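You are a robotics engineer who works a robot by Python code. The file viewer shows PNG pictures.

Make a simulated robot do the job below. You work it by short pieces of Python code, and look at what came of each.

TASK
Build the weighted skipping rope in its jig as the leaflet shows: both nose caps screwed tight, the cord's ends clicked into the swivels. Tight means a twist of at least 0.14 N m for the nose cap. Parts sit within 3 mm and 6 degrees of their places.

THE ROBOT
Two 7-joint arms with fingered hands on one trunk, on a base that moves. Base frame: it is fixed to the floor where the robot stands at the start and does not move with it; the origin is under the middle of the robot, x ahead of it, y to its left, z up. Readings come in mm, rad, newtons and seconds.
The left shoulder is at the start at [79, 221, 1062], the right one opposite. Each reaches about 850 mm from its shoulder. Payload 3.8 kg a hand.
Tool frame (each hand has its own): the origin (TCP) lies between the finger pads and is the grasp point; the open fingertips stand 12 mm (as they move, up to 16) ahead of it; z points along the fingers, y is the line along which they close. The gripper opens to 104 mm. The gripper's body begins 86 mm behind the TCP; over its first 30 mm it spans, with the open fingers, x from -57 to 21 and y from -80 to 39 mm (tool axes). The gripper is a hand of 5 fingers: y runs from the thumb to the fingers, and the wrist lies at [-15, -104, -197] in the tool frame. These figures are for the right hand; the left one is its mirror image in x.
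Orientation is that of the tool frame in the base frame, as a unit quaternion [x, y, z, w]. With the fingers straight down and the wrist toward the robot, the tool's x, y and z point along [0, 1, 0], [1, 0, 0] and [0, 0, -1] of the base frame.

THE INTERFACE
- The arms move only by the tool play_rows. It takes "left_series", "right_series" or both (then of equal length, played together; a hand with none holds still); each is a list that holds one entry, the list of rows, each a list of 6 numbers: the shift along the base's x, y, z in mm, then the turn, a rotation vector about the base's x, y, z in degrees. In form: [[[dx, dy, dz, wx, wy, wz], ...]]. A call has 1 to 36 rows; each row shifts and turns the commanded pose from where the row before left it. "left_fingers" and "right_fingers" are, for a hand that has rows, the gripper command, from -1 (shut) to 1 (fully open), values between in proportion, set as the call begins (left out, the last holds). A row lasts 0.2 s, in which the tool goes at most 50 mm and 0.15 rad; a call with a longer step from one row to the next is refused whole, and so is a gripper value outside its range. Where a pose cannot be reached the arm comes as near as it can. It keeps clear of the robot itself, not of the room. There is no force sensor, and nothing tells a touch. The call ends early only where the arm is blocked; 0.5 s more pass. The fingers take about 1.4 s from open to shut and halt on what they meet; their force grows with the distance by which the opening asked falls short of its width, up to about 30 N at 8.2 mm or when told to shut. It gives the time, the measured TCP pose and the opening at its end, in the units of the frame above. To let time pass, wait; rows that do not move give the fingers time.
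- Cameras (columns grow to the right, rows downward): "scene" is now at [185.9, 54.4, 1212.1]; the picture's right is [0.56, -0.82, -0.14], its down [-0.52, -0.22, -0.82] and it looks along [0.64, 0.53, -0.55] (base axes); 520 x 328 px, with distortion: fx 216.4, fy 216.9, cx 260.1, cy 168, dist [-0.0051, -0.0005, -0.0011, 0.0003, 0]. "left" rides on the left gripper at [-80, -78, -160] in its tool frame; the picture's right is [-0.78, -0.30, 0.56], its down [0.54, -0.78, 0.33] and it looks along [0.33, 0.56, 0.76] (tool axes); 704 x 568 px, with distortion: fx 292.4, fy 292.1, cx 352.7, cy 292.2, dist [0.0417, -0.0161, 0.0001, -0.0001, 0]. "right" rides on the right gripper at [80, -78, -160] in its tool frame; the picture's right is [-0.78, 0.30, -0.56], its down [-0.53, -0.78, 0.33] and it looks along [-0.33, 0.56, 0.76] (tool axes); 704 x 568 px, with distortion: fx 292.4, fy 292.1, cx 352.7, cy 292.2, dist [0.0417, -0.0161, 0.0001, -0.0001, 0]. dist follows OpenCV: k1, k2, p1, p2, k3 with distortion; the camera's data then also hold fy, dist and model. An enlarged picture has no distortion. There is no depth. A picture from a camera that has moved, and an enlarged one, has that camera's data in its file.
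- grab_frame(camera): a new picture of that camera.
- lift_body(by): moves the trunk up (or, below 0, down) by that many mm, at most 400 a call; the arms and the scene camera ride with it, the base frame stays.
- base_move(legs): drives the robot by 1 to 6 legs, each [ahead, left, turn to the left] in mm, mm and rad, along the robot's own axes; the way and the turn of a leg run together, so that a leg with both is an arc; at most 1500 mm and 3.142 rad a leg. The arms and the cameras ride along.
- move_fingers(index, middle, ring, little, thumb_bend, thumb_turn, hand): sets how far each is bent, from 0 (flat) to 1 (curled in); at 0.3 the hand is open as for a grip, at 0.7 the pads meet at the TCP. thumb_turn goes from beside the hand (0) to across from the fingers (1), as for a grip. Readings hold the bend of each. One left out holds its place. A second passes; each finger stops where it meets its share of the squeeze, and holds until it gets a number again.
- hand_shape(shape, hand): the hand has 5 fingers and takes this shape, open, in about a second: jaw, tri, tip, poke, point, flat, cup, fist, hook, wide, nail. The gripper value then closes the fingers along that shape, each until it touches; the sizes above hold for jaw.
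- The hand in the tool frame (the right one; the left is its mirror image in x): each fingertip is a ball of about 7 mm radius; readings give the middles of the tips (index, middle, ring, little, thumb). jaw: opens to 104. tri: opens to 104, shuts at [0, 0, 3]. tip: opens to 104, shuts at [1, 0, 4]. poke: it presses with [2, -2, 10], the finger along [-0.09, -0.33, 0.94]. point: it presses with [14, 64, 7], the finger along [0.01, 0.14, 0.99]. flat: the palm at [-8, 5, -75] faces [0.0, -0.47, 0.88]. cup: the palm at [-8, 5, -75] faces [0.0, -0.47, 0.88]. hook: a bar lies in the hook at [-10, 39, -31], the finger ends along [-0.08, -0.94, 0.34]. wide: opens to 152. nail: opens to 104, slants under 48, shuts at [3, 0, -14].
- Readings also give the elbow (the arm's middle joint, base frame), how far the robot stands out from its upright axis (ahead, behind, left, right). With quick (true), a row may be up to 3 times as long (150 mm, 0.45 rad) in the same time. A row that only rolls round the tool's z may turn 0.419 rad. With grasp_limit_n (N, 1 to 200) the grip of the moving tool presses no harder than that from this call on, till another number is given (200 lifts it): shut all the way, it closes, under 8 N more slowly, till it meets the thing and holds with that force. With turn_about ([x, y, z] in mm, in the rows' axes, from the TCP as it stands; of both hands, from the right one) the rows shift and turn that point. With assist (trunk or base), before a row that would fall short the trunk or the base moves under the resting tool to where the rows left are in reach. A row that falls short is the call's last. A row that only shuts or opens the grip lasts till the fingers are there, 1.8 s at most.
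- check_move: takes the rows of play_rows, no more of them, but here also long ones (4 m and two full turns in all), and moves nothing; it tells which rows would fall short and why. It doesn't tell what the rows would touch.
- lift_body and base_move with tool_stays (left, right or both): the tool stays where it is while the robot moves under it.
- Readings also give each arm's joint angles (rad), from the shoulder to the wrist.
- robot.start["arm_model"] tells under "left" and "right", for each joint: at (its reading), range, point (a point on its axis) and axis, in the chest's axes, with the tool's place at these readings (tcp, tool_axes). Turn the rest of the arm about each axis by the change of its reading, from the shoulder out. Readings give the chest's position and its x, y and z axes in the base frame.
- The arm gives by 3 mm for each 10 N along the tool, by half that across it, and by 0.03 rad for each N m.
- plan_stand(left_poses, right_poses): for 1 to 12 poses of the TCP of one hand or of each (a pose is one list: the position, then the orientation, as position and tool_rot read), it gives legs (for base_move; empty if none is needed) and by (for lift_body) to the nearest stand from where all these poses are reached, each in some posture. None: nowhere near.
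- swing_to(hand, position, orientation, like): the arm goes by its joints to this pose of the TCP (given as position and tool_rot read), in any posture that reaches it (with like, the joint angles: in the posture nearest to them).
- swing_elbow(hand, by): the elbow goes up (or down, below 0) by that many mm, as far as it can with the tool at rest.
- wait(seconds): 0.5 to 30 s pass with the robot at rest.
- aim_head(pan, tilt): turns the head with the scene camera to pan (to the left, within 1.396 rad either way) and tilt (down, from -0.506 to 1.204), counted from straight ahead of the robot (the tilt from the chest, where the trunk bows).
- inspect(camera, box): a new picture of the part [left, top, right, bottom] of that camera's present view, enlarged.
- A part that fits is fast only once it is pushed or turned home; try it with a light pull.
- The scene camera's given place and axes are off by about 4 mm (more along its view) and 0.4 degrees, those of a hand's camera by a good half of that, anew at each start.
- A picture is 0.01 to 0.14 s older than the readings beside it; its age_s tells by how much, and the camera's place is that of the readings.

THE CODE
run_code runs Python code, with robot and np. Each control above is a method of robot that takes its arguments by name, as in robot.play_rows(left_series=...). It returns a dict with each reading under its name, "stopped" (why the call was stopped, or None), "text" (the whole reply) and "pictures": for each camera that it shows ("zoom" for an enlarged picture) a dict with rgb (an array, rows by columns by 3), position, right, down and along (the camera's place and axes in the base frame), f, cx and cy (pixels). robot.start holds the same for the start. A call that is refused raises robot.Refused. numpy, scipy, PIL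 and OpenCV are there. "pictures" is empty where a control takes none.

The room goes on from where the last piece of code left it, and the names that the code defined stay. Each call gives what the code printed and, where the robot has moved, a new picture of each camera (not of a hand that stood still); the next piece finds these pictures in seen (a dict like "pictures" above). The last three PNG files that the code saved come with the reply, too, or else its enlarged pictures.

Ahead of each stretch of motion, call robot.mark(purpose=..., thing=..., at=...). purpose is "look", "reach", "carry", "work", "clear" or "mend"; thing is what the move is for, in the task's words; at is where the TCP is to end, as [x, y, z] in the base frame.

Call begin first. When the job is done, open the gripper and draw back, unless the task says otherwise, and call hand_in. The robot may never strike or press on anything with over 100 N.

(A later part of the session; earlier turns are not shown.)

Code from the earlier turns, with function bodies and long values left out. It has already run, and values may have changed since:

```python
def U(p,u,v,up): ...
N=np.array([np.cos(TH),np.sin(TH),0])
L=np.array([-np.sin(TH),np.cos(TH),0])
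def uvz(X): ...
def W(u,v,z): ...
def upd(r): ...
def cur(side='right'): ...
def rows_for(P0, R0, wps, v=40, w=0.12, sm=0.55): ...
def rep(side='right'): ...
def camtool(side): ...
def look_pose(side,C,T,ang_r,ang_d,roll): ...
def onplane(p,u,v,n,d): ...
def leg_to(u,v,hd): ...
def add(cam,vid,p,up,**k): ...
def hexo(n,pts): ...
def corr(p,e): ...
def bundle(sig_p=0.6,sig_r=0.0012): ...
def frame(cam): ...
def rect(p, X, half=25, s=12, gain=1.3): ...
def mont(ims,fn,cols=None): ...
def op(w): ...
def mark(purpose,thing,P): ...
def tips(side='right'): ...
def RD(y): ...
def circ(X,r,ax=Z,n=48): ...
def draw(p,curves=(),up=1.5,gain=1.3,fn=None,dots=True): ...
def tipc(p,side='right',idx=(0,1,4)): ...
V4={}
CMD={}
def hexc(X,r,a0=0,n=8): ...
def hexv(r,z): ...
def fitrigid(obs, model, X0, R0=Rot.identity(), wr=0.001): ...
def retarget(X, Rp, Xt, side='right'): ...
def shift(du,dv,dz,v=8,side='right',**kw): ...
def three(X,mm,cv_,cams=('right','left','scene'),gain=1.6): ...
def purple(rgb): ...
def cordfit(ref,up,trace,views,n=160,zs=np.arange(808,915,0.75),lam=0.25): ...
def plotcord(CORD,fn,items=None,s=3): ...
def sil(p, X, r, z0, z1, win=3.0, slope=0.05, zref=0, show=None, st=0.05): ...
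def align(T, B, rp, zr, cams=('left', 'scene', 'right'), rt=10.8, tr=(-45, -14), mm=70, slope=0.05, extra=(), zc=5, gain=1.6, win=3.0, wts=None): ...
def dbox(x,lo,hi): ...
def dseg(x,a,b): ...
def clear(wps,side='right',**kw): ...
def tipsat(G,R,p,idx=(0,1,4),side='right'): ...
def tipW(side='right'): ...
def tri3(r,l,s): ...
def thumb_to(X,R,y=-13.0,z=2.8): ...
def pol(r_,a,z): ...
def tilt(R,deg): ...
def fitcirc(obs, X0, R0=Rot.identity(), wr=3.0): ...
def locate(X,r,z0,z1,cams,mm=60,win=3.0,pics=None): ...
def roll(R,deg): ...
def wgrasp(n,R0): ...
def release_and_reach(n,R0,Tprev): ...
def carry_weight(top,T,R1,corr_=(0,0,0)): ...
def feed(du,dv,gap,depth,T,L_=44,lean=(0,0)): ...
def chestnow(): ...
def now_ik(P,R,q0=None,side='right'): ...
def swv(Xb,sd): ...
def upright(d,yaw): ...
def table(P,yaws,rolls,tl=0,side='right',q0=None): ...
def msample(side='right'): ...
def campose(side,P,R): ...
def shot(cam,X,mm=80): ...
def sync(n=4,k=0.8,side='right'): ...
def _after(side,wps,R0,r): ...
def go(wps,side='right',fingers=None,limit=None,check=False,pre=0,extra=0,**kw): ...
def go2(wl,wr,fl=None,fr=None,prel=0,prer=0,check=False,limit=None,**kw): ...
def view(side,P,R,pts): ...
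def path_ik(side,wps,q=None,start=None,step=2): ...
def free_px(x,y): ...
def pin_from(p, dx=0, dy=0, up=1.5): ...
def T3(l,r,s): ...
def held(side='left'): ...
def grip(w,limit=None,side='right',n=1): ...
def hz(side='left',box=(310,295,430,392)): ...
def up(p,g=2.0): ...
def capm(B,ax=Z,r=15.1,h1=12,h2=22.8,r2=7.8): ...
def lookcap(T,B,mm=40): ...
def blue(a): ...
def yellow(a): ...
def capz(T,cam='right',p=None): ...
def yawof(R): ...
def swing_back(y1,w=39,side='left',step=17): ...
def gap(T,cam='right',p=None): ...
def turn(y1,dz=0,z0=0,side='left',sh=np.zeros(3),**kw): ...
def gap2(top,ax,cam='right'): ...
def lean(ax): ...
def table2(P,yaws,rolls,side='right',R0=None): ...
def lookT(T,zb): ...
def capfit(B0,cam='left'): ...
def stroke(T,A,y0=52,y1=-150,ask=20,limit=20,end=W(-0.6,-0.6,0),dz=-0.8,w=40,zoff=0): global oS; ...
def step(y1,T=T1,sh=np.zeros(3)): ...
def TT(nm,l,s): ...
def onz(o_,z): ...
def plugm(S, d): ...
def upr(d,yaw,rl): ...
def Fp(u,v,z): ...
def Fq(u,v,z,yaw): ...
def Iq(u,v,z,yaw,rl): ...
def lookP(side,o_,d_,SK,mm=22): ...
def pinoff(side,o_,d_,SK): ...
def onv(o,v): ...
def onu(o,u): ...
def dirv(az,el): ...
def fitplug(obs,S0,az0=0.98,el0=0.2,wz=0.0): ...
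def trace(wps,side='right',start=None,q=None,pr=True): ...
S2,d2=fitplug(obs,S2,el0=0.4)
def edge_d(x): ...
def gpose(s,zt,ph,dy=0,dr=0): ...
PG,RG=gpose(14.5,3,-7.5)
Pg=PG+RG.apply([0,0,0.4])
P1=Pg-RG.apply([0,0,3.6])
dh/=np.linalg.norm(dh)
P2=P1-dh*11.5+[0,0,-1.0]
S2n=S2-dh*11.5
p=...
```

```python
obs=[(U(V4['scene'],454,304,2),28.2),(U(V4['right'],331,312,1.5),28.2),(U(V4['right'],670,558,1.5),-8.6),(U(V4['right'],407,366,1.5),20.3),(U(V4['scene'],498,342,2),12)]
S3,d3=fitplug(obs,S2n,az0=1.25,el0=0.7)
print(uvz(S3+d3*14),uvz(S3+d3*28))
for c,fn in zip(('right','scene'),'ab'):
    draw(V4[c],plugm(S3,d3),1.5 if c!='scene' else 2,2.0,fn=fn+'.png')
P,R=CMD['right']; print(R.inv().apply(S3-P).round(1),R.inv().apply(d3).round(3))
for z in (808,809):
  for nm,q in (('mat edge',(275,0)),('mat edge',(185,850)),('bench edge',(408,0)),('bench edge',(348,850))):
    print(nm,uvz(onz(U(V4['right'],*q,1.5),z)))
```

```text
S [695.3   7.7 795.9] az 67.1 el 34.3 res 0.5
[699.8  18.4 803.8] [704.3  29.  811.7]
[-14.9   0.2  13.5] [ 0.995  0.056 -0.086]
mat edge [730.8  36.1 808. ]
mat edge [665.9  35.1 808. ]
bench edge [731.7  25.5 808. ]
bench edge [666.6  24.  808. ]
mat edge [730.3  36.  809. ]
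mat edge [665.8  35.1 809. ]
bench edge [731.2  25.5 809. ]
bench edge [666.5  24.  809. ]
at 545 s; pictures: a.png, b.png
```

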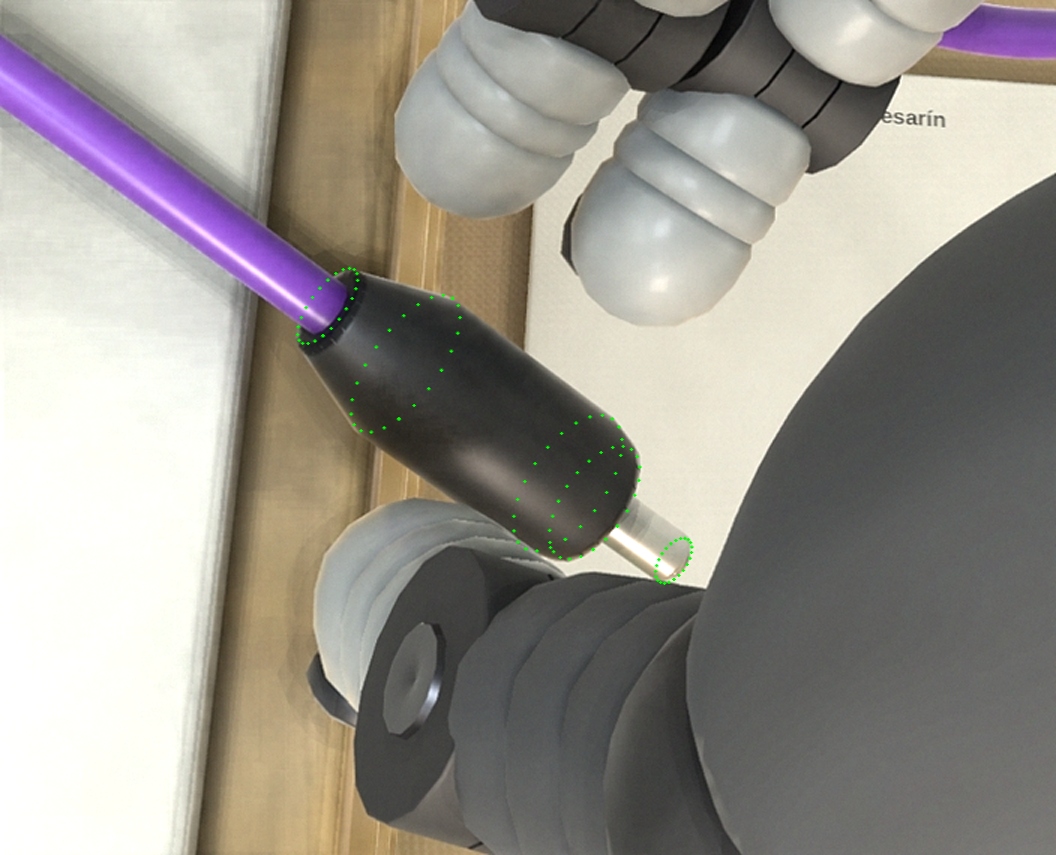

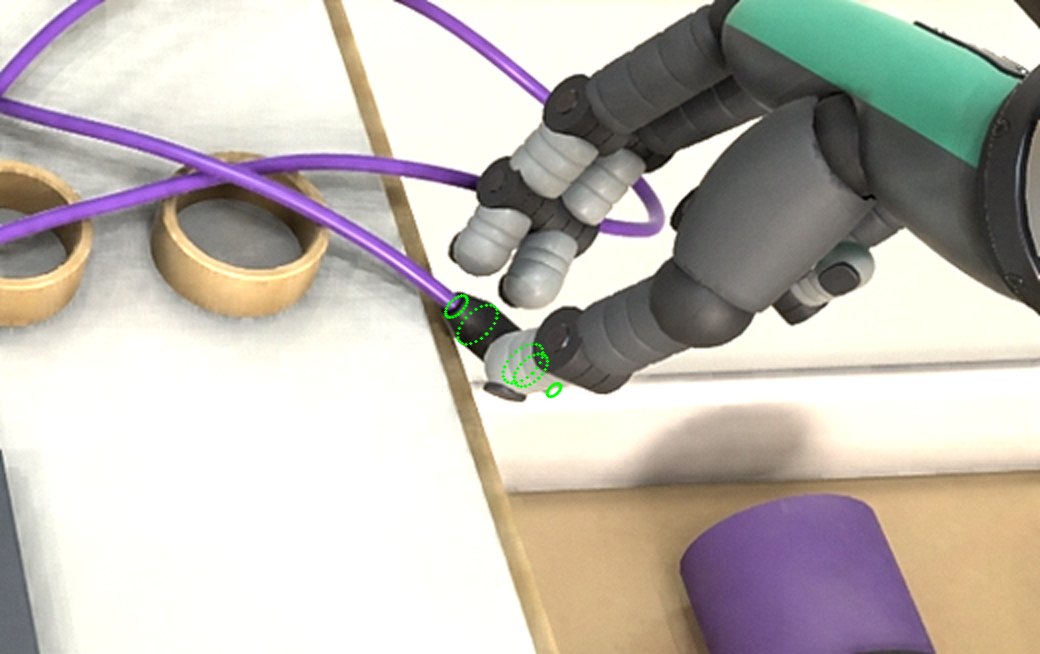

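```python
def edge_d(x):
    v0=24.8+0.02*(x[0]-700); dv=max(v0-x[1],0); dz=max(x[2]-808,0); return np.hypot(dv,dz)-7.2
def gp(s,zt,yaw,rl,ph):
    R=tilt(roll(RD(yaw),rl),ph); return S3+d3*s-R.apply([0,-0.4,zt]),R
out=[]
for s in (13,14,15):
  for yaw in (-23,-18,-13,-8,-3):
    for rl in (30,34,38):
      for ph in (-15,-10,-5,0,5,10,15):
        P,R=gp(s,2.8,yaw,rl,ph); o=[]
        for h in (16.5,13):
            T=[uvz(P+R.apply(t)) for t in ((8.6,h,4.0),(-8.9,h,3.6),(-0.2,-h-0.6,3))]; o+=[edge_d(t) for t in T]
        out.append((round(min(o),1),s,yaw,rl,ph,np.round(o,1).tolist(),R.inv().apply(d3).round(2).tolist()))
for s in (13,14,15):
  for yaw in (-23,-18,-13,-8):
    print(max(o for o in out if o[1]==s and o[2]==yaw and o[3]==34))
```

```text
(np.float64(-4.4), 13, -23, 34, -15, [-2.8, 10.7, -4.4, -3.7, 9.8, -3.5], [1.0, -0.0, -0.0])
(np.float64(-4.3), 13, -18, 34, -10, [-3.5, 10.4, -3.8, -4.3, 9.6, -3.1], [1.0, 0.07, -0.02])
(np.float64(-4.3), 13, -13, 34, 0, [-3.4, 10.8, -4.0, -4.3, 10.0, -3.2], [0.99, 0.14, -0.01])
(np.float64(-4.2), 13, -8, 34, 10, [-3.2, 11.1, -4.1, -4.2, 10.2, -3.3], [0.98, 0.21, 0.02])
(np.float64(-5.1), 14, -23, 34, -15, [-3.5, 10.0, -5.1, -4.5, 9.0, -4.3], [1.0, -0.0, -0.0])
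(np.float64(-5.1), 14, -18, 34, -10, [-4.3, 9.7, -4.6, -5.1, 8.8, -3.8], [1.0, 0.07, -0.02])
(np.float64(-5.1), 14, -13, 34, 0, [-4.2, 10.1, -4.8, -5.1, 9.2, -4.0], [0.99, 0.14, -0.01])
(np.float64(-4.9), 14, -8, 34, 10, [-3.6, 10.4, -4.9, -4.6, 9.4, -4.1], [0.98, 0.21, 0.02])
(np.float64(-5.9), 15, -23, 34, -15, [-4.3, 9.2, -5.9, -5.2, 8.3, -4.9], [1.0, -0.0, -0.0])
(np.float64(-5.9), 15, -18, 34, -10, [-5.0, 8.9, -5.3, -5.9, 8.1, -4.6], [1.0, 0.07, -0.02])
(np.float64(-5.8), 15, -13, 34, 0, [-4.9, 9.3, -5.5, -5.8, 8.4, -4.7], [0.99, 0.14, -0.01])
(np.float64(-5.7), 15, -8, 34, 10, [-3.8, 9.6, -5.7, -4.7, 8.7, -4.8], [0.98, 0.21, 0.02])
at 545 s; pictures: none, as the robot has not moved
```

```python
def edge_d(x):
    def db(v0,z0): return np.hypot(max(v0-x[1],0),max(x[2]-z0,0))
    return min(db(25.5+0.02*(x[0]-700),800.5),db(35.6,809))-7.4
out=[]
for s in (14,15,16):
  for yaw in (-23,-18,-13,-8,-3):
      for ph in (-25,-20,-15,-10,-5,0,5):
        P,R=gp(s,2.8,yaw,34,ph); o=[]
        for h in (17.5,13):
            T=[uvz(P+R.apply(t)) for t in ((8.6,h,4.0),(-8.9,h,3.6),(-0.2,-h-0.6,3))]; o+=[edge_d(t) for t in T]
        out.append((float(round(min(o),1)),s,yaw,ph,np.round(o,1).tolist(),R.inv().apply(d3).round(2).tolist()))
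for o in out:
    if o[1]==15 and o[2] in (-23,-18,-13): print(o)
```

```text
(-5.0, 15, -23, -25, [-5.0, 8.0, 3.1, -4.2, 7.3, 1.9], [1.0, -0.0, -0.0])
(-3.5, 15, -23, -20, [-3.5, 9.0, 1.6, -3.1, 8.0, 0.8], [1.0, -0.0, -0.0])
(-2.0, 15, -23, -15, [-2.0, 10.0, 0.2, -1.9, 8.8, -0.4], [1.0, -0.0, -0.0])
(-1.5, 15, -23, -10, [-0.4, 10.9, -1.2, -0.8, 9.5, -1.5], [1.0, -0.0, -0.01])
(-2.6, 15, -23, -5, [1.2, 11.8, -2.6, 0.5, 10.1, -2.6], [1.0, -0.0, -0.01])
(-3.8, 15, -23, 0, [2.7, 12.6, -3.8, 1.5, 10.8, -3.6], [1.0, -0.0, -0.01])
(-5.1, 15, -23, 5, [4.2, 13.4, -5.1, 2.7, 11.4, -4.8], [1.0, -0.0, -0.01])
(-5.9, 15, -18, -25, [-5.9, 6.8, 3.6, -4.4, 6.4, 2.4], [1.0, 0.06, -0.04])
(-4.5, 15, -18, -20, [-4.5, 7.7, 2.2, -3.5, 7.2, 1.3], [1.0, 0.06, -0.03])
(-3.0, 15, -18, -15, [-3.0, 8.7, 0.7, -2.4, 7.9, 0.2], [1.0, 0.07, -0.02])
(-1.4, 15, -18, -10, [-1.4, 9.6, -0.9, -1.4, 8.6, -1.0], [1.0, 0.07, -0.02])
(-2.4, 15, -18, -5, [0.1, 10.5, -2.4, -0.2, 9.2, -2.1], [1.0, 0.07, -0.01])
(-3.7, 15, -18, 0, [1.6, 11.4, -3.7, 0.9, 9.9, -3.3], [1.0, 0.07, -0.01])
(-5.1, 15, -18, 5, [3.2, 12.2, -5.1, 2.1, 10.5, -4.4], [1.0, 0.07, -0.0])
(-5.9, 15, -13, -25, [-5.9, 5.5, 4.4, -4.4, 5.5, 3.1], [0.99, 0.12, -0.07])
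(-4.8, 15, -13, -20, [-4.8, 6.4, 2.9, -3.5, 6.2, 2.0], [0.99, 0.13, -0.06])
(-3.6, 15, -13, -15, [-3.6, 7.4, 1.4, -2.6, 6.9, 0.8], [0.99, 0.13, -0.05])
(-2.1, 15, -13, -10, [-2.1, 8.3, -0.2, -1.7, 7.6, -0.3], [0.99, 0.14, -0.04])
(-1.8, 15, -13, -5, [-0.6, 9.2, -1.8, -0.6, 8.3, -1.5], [0.99, 0.14, -0.02])
(-3.3, 15, -13, 0, [0.8, 10.0, -3.3, 0.5, 8.9, -2.6], [0.99, 0.14, -0.01])
(-4.8, 15, -13, 5, [2.4, 10.9, -4.8, 1.6, 9.6, -3.8], [0.99, 0.14, 0.0])
at 545 s; pictures: none, as the robot has not moved
```

```python
Pg,RG=gp(13.5,2.7,-18,34,-9)
for h in (17.5,13): print([round(edge_d(uvz(Pg+RG.apply(t))),1) for t in ((8.6,h,4.0),(-8.9,h,3.6),(-0.2,-h-0.6,3))])
print(uvz(Pg),uvz(CMD['right'][0]))
mark('reach','second cord end',Pg)
go([(Pg,RG,6)]); tips('right')
for c,fn in zip(('right','scene'),'ab'):
    p=shot(c,S3+d3*12,25); V4[c]=p; draw(p,plugm(S3,d3)+[(circ(t,7,(t-p['position'])/np.linalg.norm(t-p['position']),30),1) for t in tipW('right')[[0,1,4]]],1.5 if c!='scene' else 2,2.0,fn=fn+'.png')
print(RG.inv().apply(S3-Pg),RG.inv().apply(d3))
```

```text
[np.float64(-1.2), np.float64(10.9), np.float64(-1.5)]
[np.float64(-1.4), np.float64(9.8), np.float64(-1.3)]
[700.   16.4 805.6] [698.7  13.1 814.9]
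right t 546.6 uvz [699.6  15.1 808.5] yaw -13.1 zaxis [ 0.024  0.578 -0.816] open 23.6 q [ 0.34  1.11 -0.65  1.72 -1.97  0.57 -2.33]
  read-cmd [-0.3 -1.2  2.9] [ 0.3   0.06 -0.22]
tri 23.6 [[9.6, 17.4, 4.4], [-8.8, 17.9, 4.0], [-24.8, -7.0, -55.6], [-35.8, -8.2, -62.3], [0.2, -19.3, 2.7]] [0.62, 0.62, 0.95, 0.96, 0.6, 1.0]
[-13.46656165  -1.31803326   2.94275961] [ 0.99752309  0.06800246 -0.01798219]
at 547 s; pictures: scene, right, a.png, b.png
```

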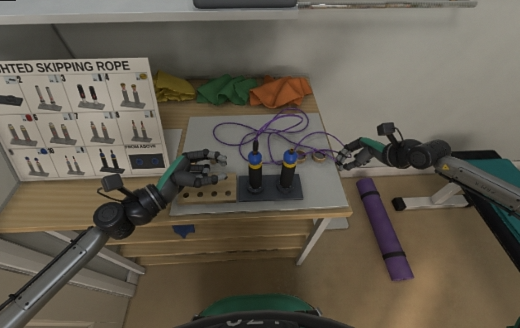

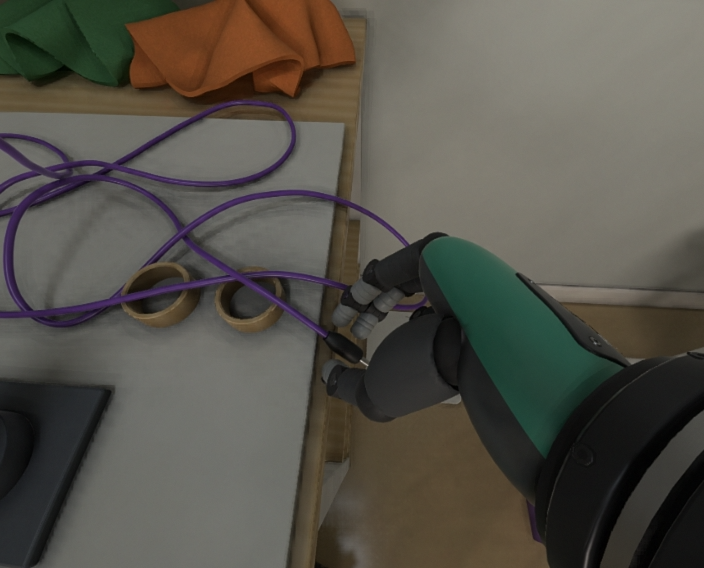

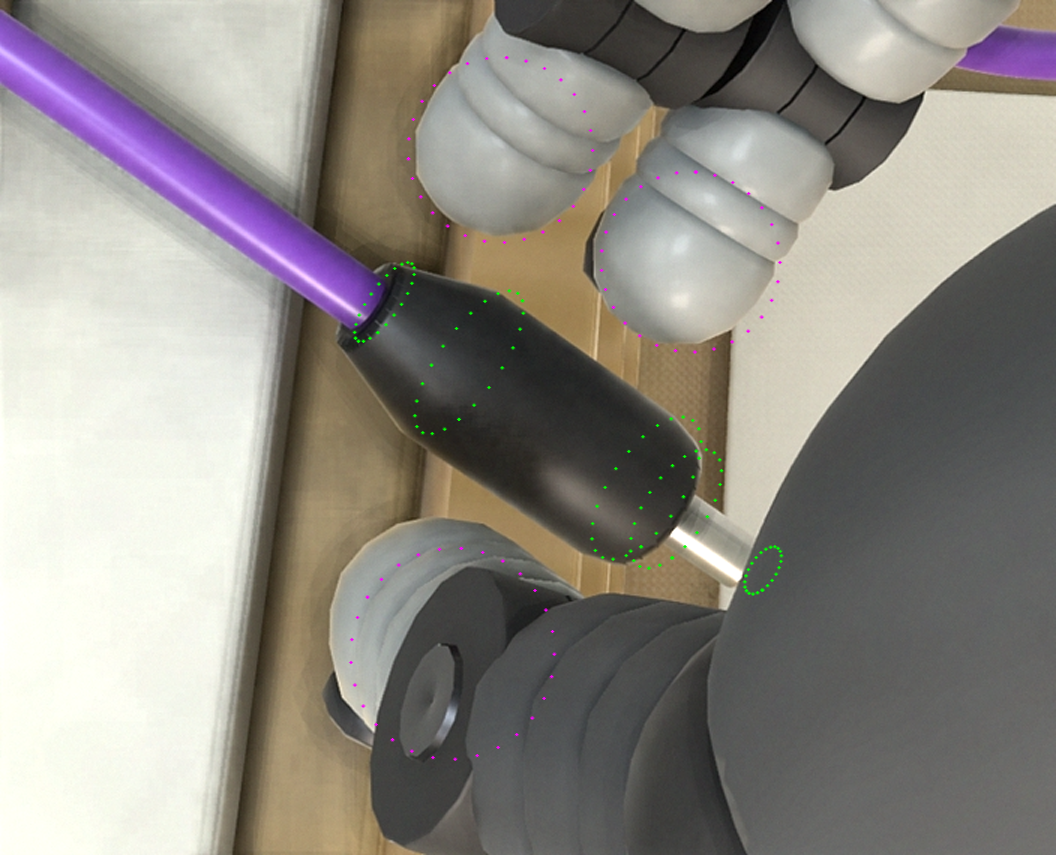

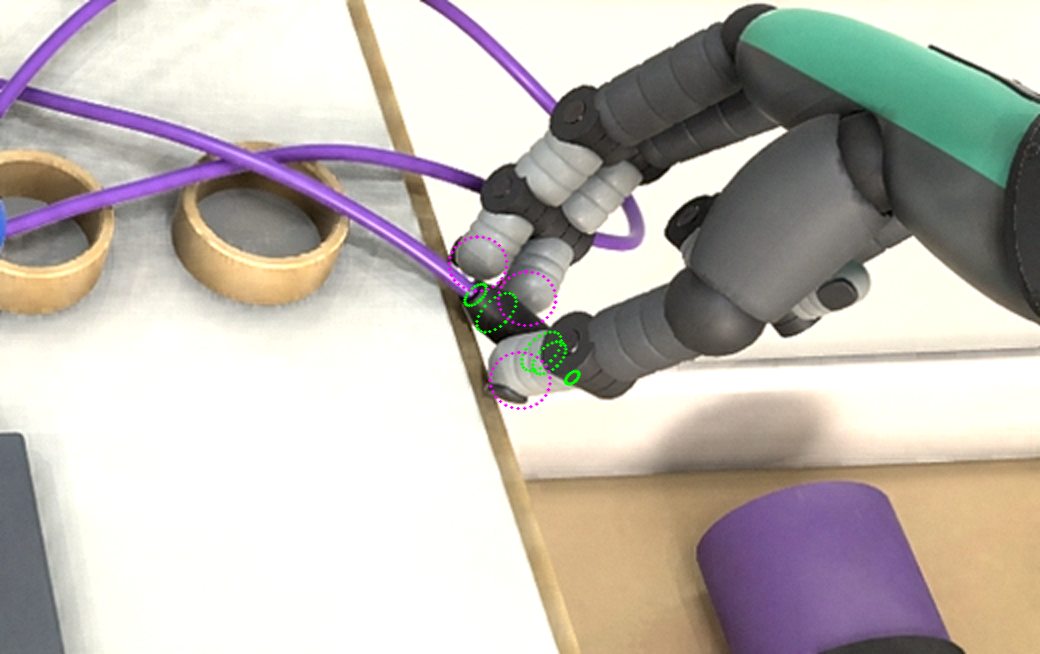

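```python
P1=Pg-RG.apply([0,0,1.5]); P2=P1+W(-1.5,-12.5,-2.0)-W(0,0,0)
mark('reach','second cord end',P1)
go([(P1,None,10)],fingers=op(5),limit=5,extra=3); tips('right')
mark('carry','second cord end, out over the edge for a deep grip',P2)
go([(P1+W(-0.8,-6,0)-W(0,0,0),None,8),(P2,None,8)])
grip(21,8)
S3n=S3+W(-1.5,-11,-5)-W(0,0,0)
for c,fn in zip(('right','scene'),'ab'):
    p=shot(c,S3n+d3*12,25); V4[c]=p; draw(p,plugm(S3n,d3),1.5 if c!='scene' else 2,2.0,fn=fn+'.png')
```

```text
right t 548.7 uvz [700.5  15.6 809.3] yaw -13.1 zaxis [ 0.026  0.579 -0.815] open 3.8 q [ 0.34  1.12 -0.65  1.72 -1.97  0.57 -2.32]
  read-cmd [0.5 0.1 2.4] [ 0.37 -0.02 -0.25]
tri 3.8 [[9.6, 9.9, 4.1], [-8.8, 9.5, 4.0], [-24.9, -5.8, -61.7], [-36.2, -5.6, -67.1], [-0.6, -12.9, 4.5]] [0.67, 0.67, 0.99, 1.0, 0.68, 1.0]
right t 549.6 uvz [698.2   2.7 803.9] yaw -13.2 zaxis [ 0.022  0.575 -0.818] open 4.5 q [ 0.34  1.13 -0.65  1.7  -1.92  0.55 -2.38]
  read-cmd [-0.2 -0.3 -1. ] [ 0.04  0.16 -0.26]
right t 550.6 uvz [698.3   2.9 804.2] yaw -13.2 zaxis [ 0.022  0.575 -0.818] open 18.4 q [ 0.34  1.13 -0.65  1.7  -1.92  0.55 -2.38]
tri 18.4 [[8.7, 17.2, 4.2], [-8.7, 18.0, 4.5], [-24.7, -6.5, -56.5], [-37.0, -7.8, -62.3], [0.0, -18.2, 2.6]] [0.62, 0.62, 0.95, 0.97, 0.64, 1.0]
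at 551 s; pictures: scene, right, a.png, b.png
```

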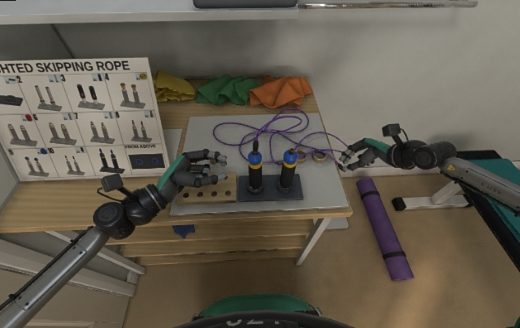

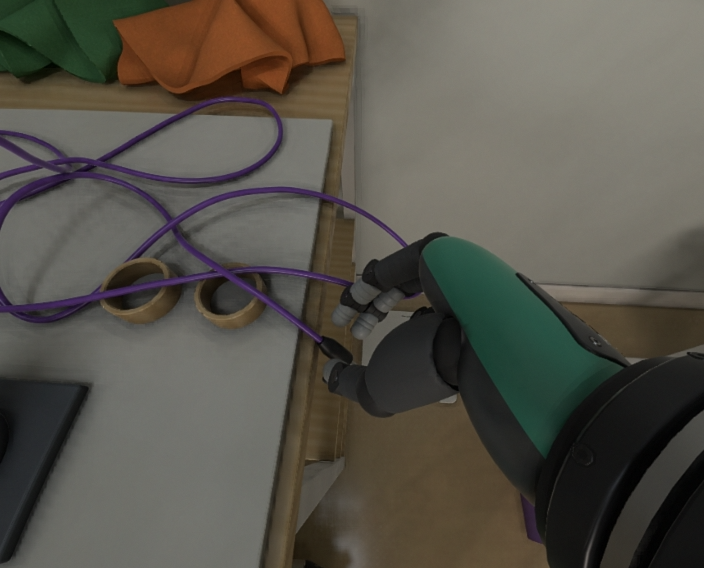

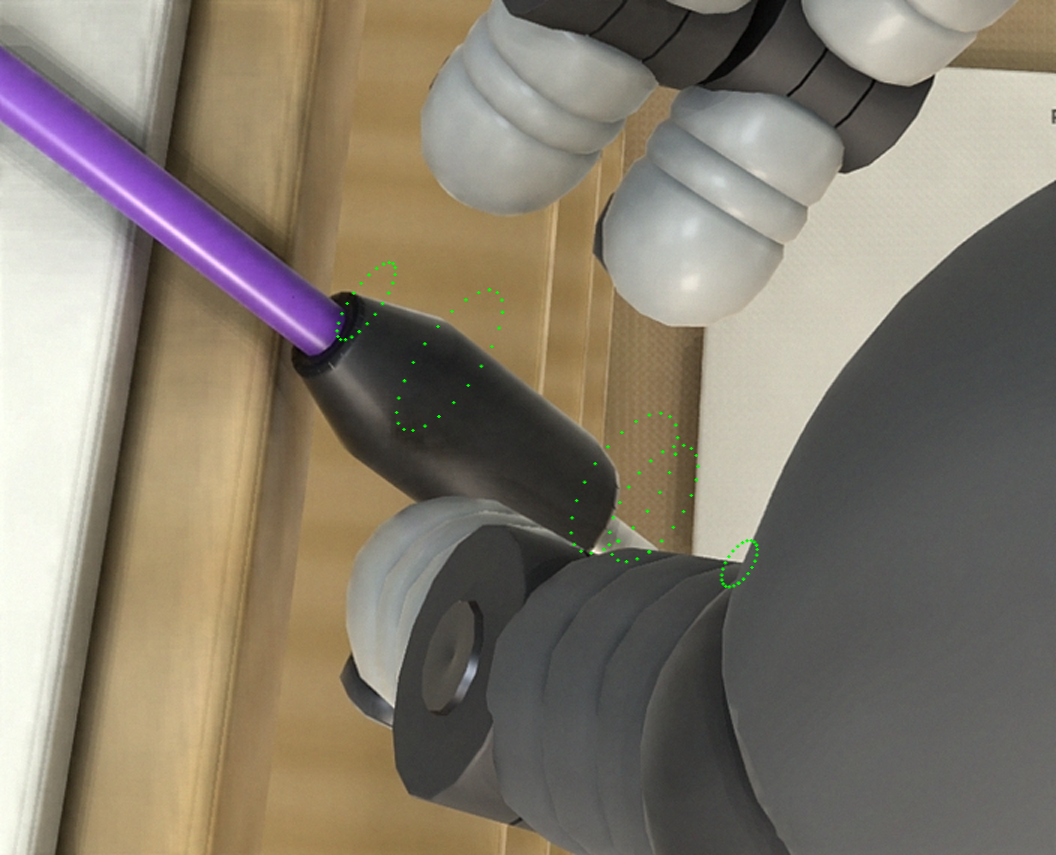

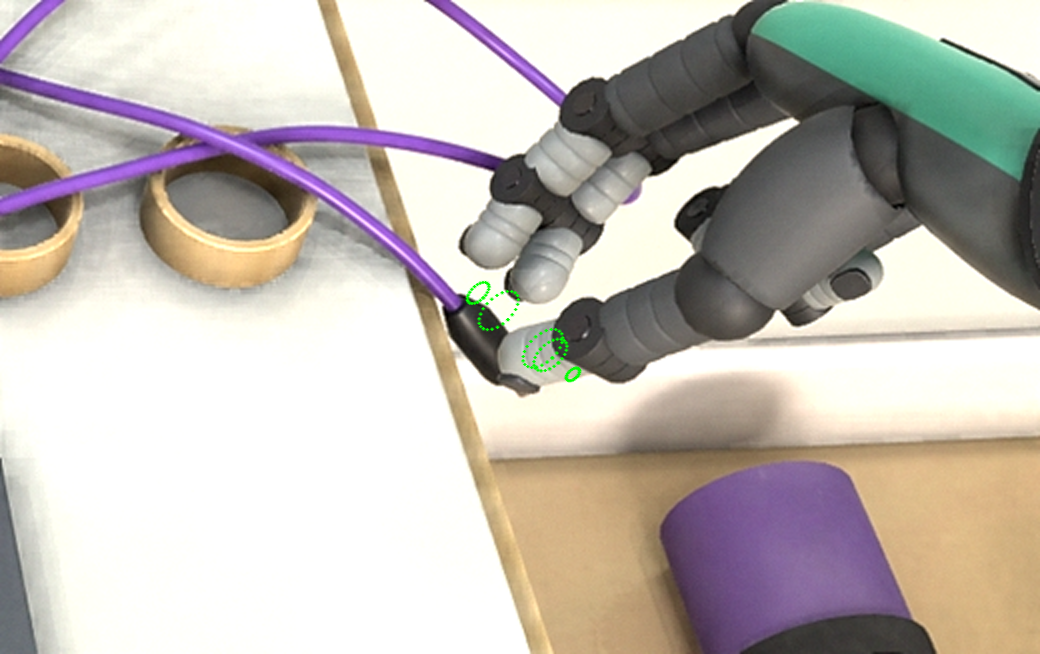

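```python
obs=[(U(V4['scene'],457,306,2),28.2),(U(V4['right'],326,335,1.5),28.2),(U(V4['right'],582,512,1.5),0),(U(V4['right'],398,387,1.5),20.3),(U(V4['scene'],491,358,2),8)]
S3,d3=fitplug(obs,S3n,az0=1.25,el0=0.8)
print(uvz(S3+d3*14),uvz(S3+d3*28))
for c,fn in zip(('right','scene'),'ab'):
    draw(V4[c],plugm(S3,d3),1.5 if c!='scene' else 2,2.0,fn=fn+'.png')
P,R=CMD['right']; print(R.inv().apply(S3-P).round(1),R.inv().apply(d3).round(3))
el=np.degrees(np.arcsin(d3[2])); az=np.degrees(np.arctan2(d3@L,d3@N))
for s in (14,15):
  for yaw in (az-90,-15,-8):
      for ph in (-20,-15,-10,-5):
        P,R=gp(s,2.5,yaw,el,ph); o=[]
        for h in (17.5,13):
            T=[uvz(P+R.apply(t)) for t in ((8.6,h,4.0),(-8.9,h,3.6),(-0.2,-h-0.6,3))]; o+=[edge_d(t)+k for t,k in zip(T,(0.5,0.5,-1.2))]
        print(s,round(yaw),ph,np.round(o,1).tolist(),R.inv().apply(d3).round(2).tolist())
```

```text
S [695.7   3.4 779.6] az 68.9 el 46.1 res 0.83
[699.2  12.4 789.6] [702.7  21.5 799.7]
[-14.6   0.5  20.9] [ 0.977  0.005 -0.213]
14 -21 -20 [1.8, 13.4, 1.9, 1.2, 12.8, 2.5] [1.0, -0.0, 0.0]
14 -21 -15 [3.0, 14.5, 0.7, 2.1, 13.7, 1.6] [1.0, -0.0, 0.0]
14 -21 -10 [4.2, 15.7, -0.4, 3.0, 14.5, 0.8] [1.0, -0.0, 0.0]
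14 -21 -5 [5.3, 16.8, -1.5, 3.9, 15.4, 0.0] [1.0, -0.0, 0.0]
14 -15 -20 [-0.2, 11.7, 3.7, -0.3, 11.6, 3.9] [1.0, 0.07, -0.03]
14 -15 -15 [1.0, 12.9, 2.6, 0.5, 12.5, 3.0] [1.0, 0.07, -0.02]
14 -15 -10 [2.1, 14.0, 1.5, 1.4, 13.3, 2.2] [1.0, 0.07, -0.02]
14 -15 -5 [3.3, 15.2, 0.4, 2.3, 14.2, 1.3] [1.0, 0.07, -0.01]
14 -8 -20 [-2.5, 9.8, 5.9, -2.0, 10.2, 5.4] [0.99, 0.14, -0.07]
14 -8 -15 [-1.4, 10.9, 4.7, -1.2, 11.0, 4.6] [0.99, 0.15, -0.05]
14 -8 -10 [-0.2, 12.0, 3.6, -0.4, 11.9, 3.8] [0.99, 0.15, -0.04]
14 -8 -5 [0.9, 13.2, 2.5, 0.5, 12.7, 2.9] [0.99, 0.16, -0.03]
15 -21 -20 [1.2, 12.7, 1.2, 0.6, 12.1, 1.8] [1.0, -0.0, 0.0]
15 -21 -15 [2.4, 13.9, 0.1, 1.5, 13.0, 1.0] [1.0, -0.0, 0.0]
15 -21 -10 [3.5, 15.1, -1.0, 2.4, 13.9, 0.1] [1.0, -0.0, 0.0]
15 -21 -5 [4.7, 16.2, -2.0, 3.2, 14.7, -0.7] [1.0, -0.0, 0.0]
15 -15 -20 [-0.9, 11.1, 3.1, -1.0, 10.9, 3.2] [1.0, 0.07, -0.03]
15 -15 -15 [0.3, 12.2, 1.9, -0.1, 11.8, 2.4] [1.0, 0.07, -0.02]
15 -15 -10 [1.5, 13.4, 0.8, 0.8, 12.7, 1.5] [1.0, 0.07, -0.02]
15 -15 -5 [2.6, 14.5, -0.3, 1.6, 13.5, 0.7] [1.0, 0.07, -0.01]
15 -8 -20 [-3.2, 9.1, 5.2, -2.7, 9.5, 4.8] [0.99, 0.14, -0.07]
15 -8 -15 [-2.0, 10.2, 4.1, -1.8, 10.4, 4.0] [0.99, 0.15, -0.05]
15 -8 -10 [-0.8, 11.4, 3.0, -1.0, 11.2, 3.1] [0.99, 0.15, -0.04]
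15 -8 -5 [0.3, 12.5, 1.8, -0.1, 12.1, 2.3] [0.99, 0.16, -0.03]
at 551 s; pictures: a.png, b.png
```

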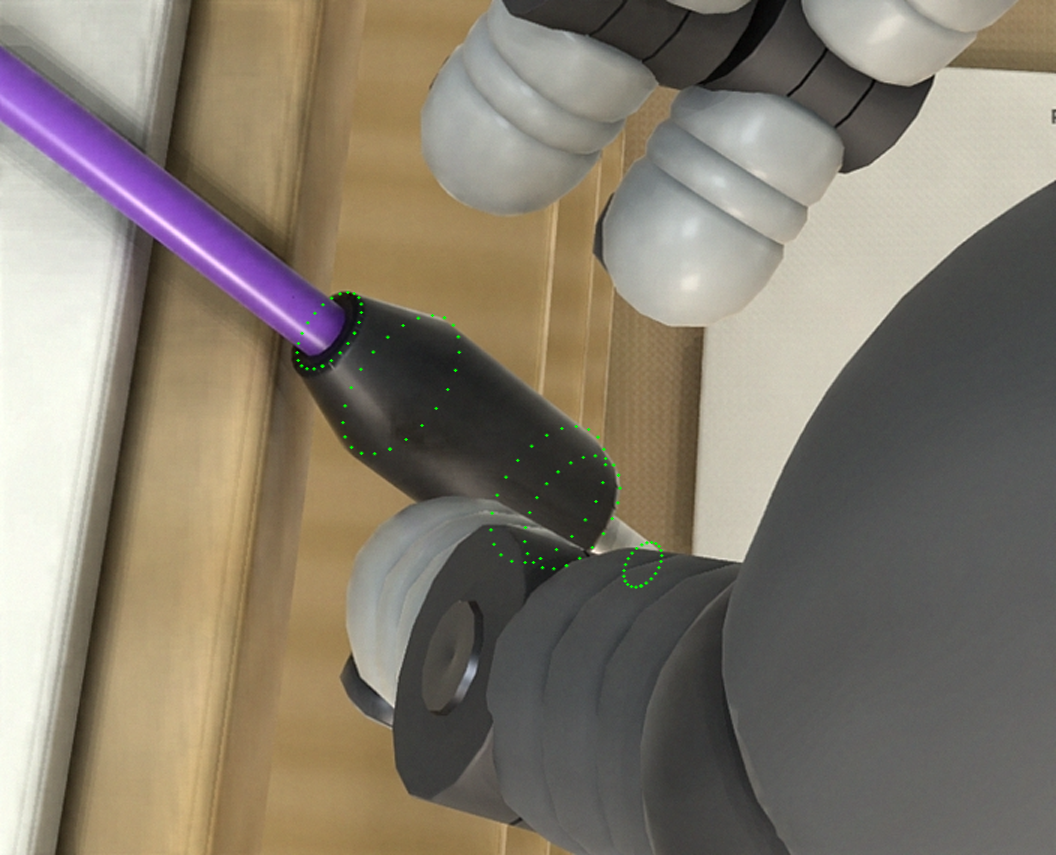

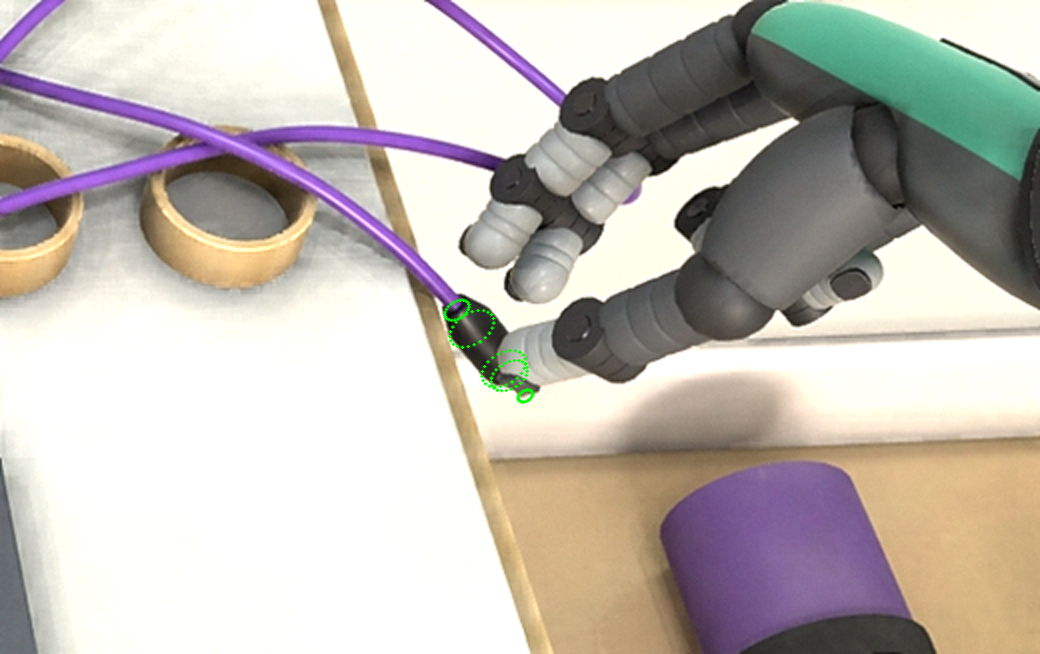

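```python
Pg,RG=gp(14.2,2.4,-15,45,-10)
go([(Pg,RG,8)],check=True)
mark('reach','second cord end',Pg)
go([(Pg,RG,8)]); tips('right')
for c,fn in zip(('right','scene'),'ab'):
    p=shot(c,S3+d3*12,25); V4[c]=p; draw(p,plugm(S3,d3)+[(circ(t,7,(t-p['position'])/np.linalg.norm(t-p['position']),30),1) for t in tipW('right')[[0,1,4]]],1.5 if c!='scene' else 2,2.0,fn=fn+'.png')
print(RG.inv().apply(S3-Pg),RG.inv().apply(d3))
```

```text
4 rows: every row is in reach
right t 551.8 uvz [699.3  10.6 791.6] yaw -8.0 zaxis [ 0.014  0.716 -0.698] open 19.0 q [ 0.27  1.04 -0.57  1.53 -1.4   0.52 -2.93]
  read-cmd [-0.3 -0.2  0.2] [-0.11  0.01 -0.12]
tri 19.0 [[8.7, 19.1, 4.3], [-8.7, 18.0, 4.5], [-24.7, -6.5, -56.5], [-37.0, -7.8, -62.3], [0.0, -18.2, 2.6]] [0.61, 0.62, 0.95, 0.97, 0.64, 1.0]
[-14.15772634  -1.38379442   2.88055537] [ 0.99702298  0.0692813  -0.03384193]
at 552 s; pictures: scene, right, a.png, b.png
```

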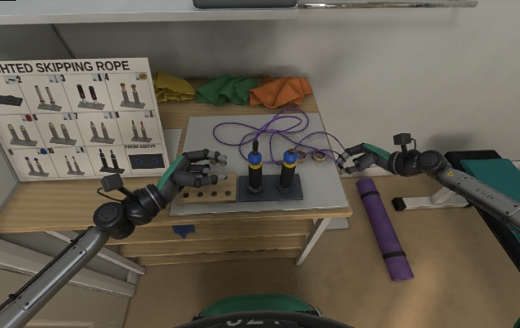

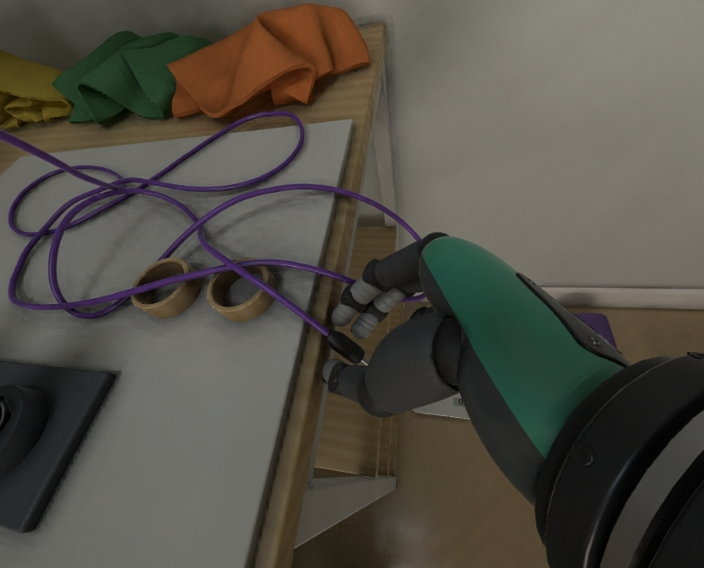

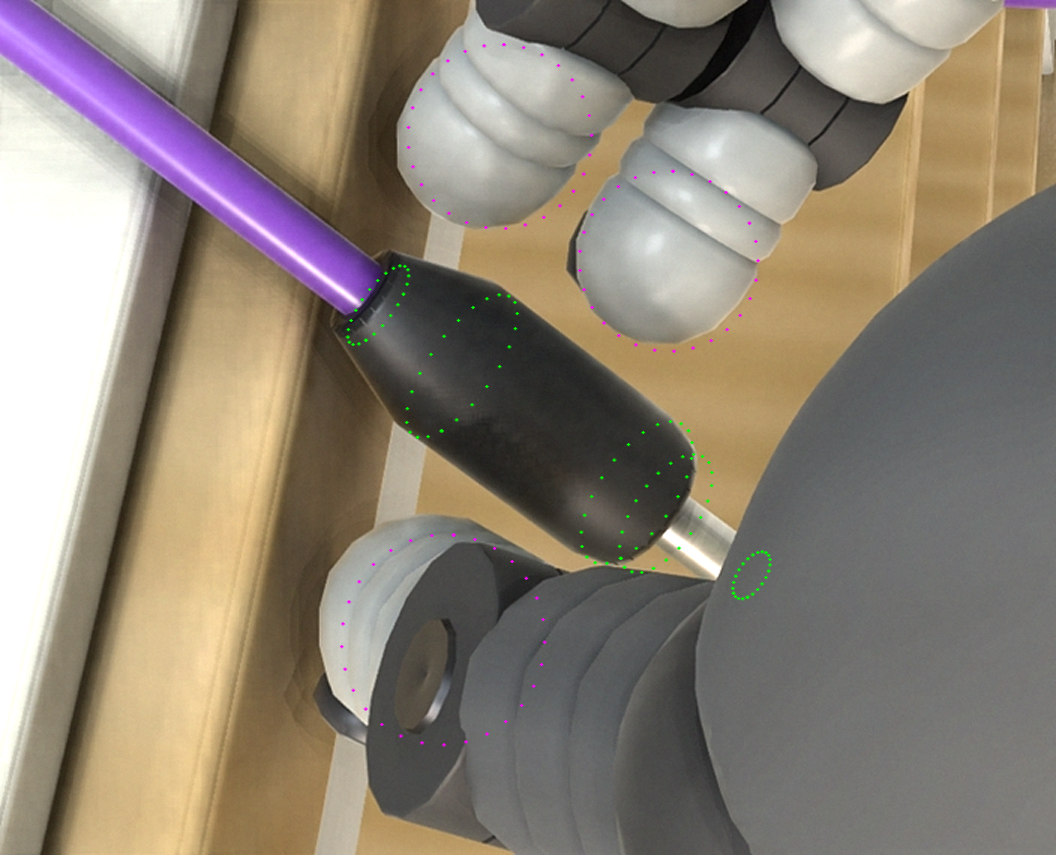

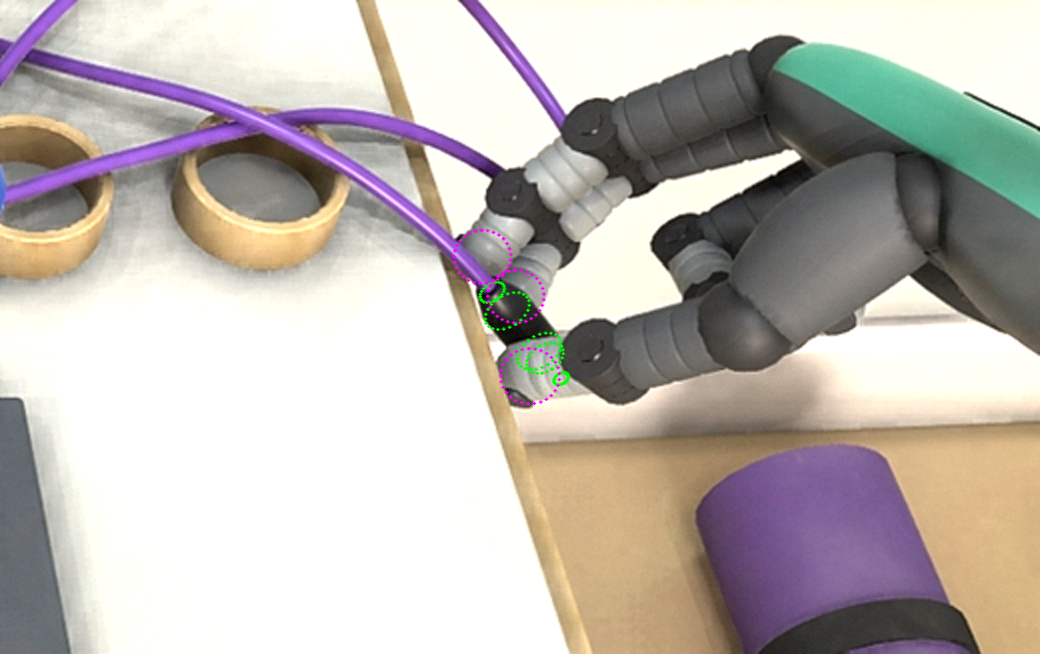

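```python
pS=shot('scene',W(740,200,900),260); V4['scene']=pS; draw(pS,[],2,1.6,fn='a.png')
pL=shot('left',W(720,230,960),150); V4['left']=pL; draw(pL,[],1.5,1.6,fn='b.png')
```

```text
at 552 s; pictures: a.png, b.png
```

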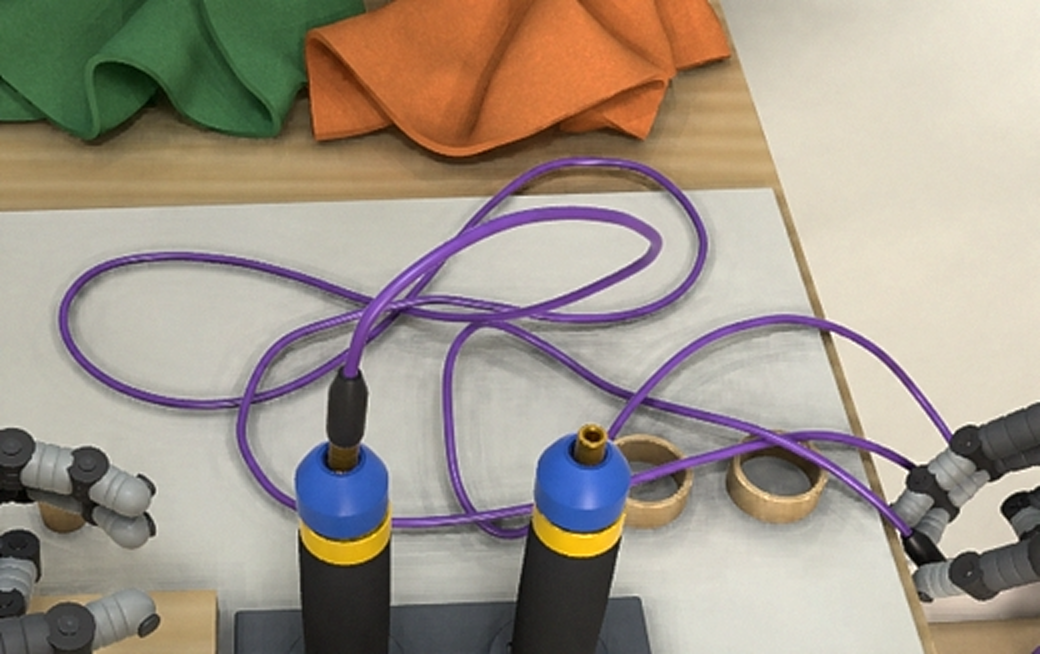

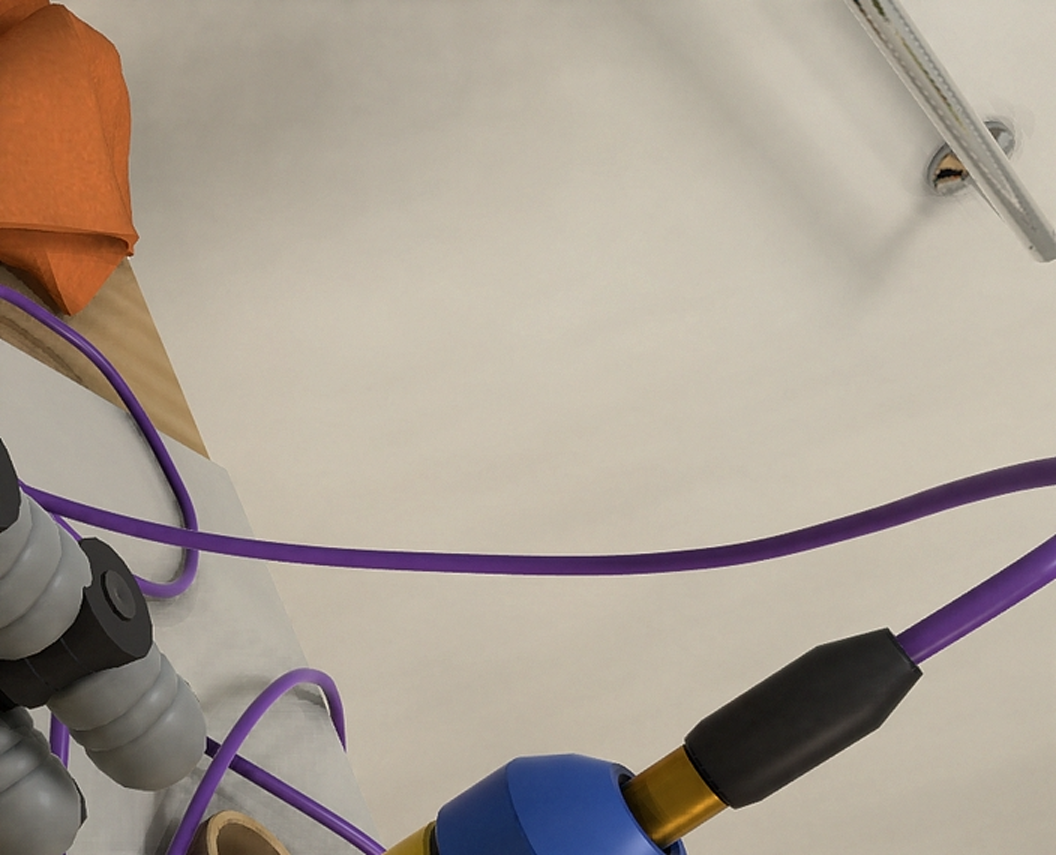

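```python
pL=shot('left',W(690,240,980),210); pR=shot('right',W(760,220,900),200)
tr=[(351,372),(362,330),(400,283),(460,243),(520,219),(580,213),(635,223),(657,243),(640,267),(590,292),(540,310),(490,318),(440,317)]
L1=cordfit(pS,2,tr,[pL,pR],n=60,zs=np.arange(808,1080,1.0),lam=0.01)
print(np.array([uvz(x) for x in L1[::3]]))
draw(pL,[L1],1.5,1.6,fn='a.png'); draw(pR,[L1],1.5,1.6,fn='b.png');
```

```text
[[ 548.7  276.  1079. ]
 [ 558.5  274.2 1079. ]
 [ 567.3  270.3 1079. ]
 [ 575.1  264.9 1079. ]
 [ 581.8  258.6 1079. ]
 [ 587.5  251.7 1079. ]
 [ 592.5  244.5 1079. ]
 [ 596.6  236.8 1079. ]
 [ 599.1  228.9 1079. ]
 [ 599.9  221.  1079. ]
 [ 599.5  213.3 1079. ]
 [ 596.8  205.9 1079. ]
 [ 589.5  200.2 1079. ]
 [ 580.5  205.  1079. ]
 [ 574.9  212.7 1079. ]
 [ 571.4  220.  1079. ]
 [ 567.9  227.5 1079. ]
 [ 565.4  235.  1079. ]
 [ 564.4  242.5 1079. ]
 [ 564.6  249.8 1079. ]]
at 552 s; pictures: a.png, b.png
```

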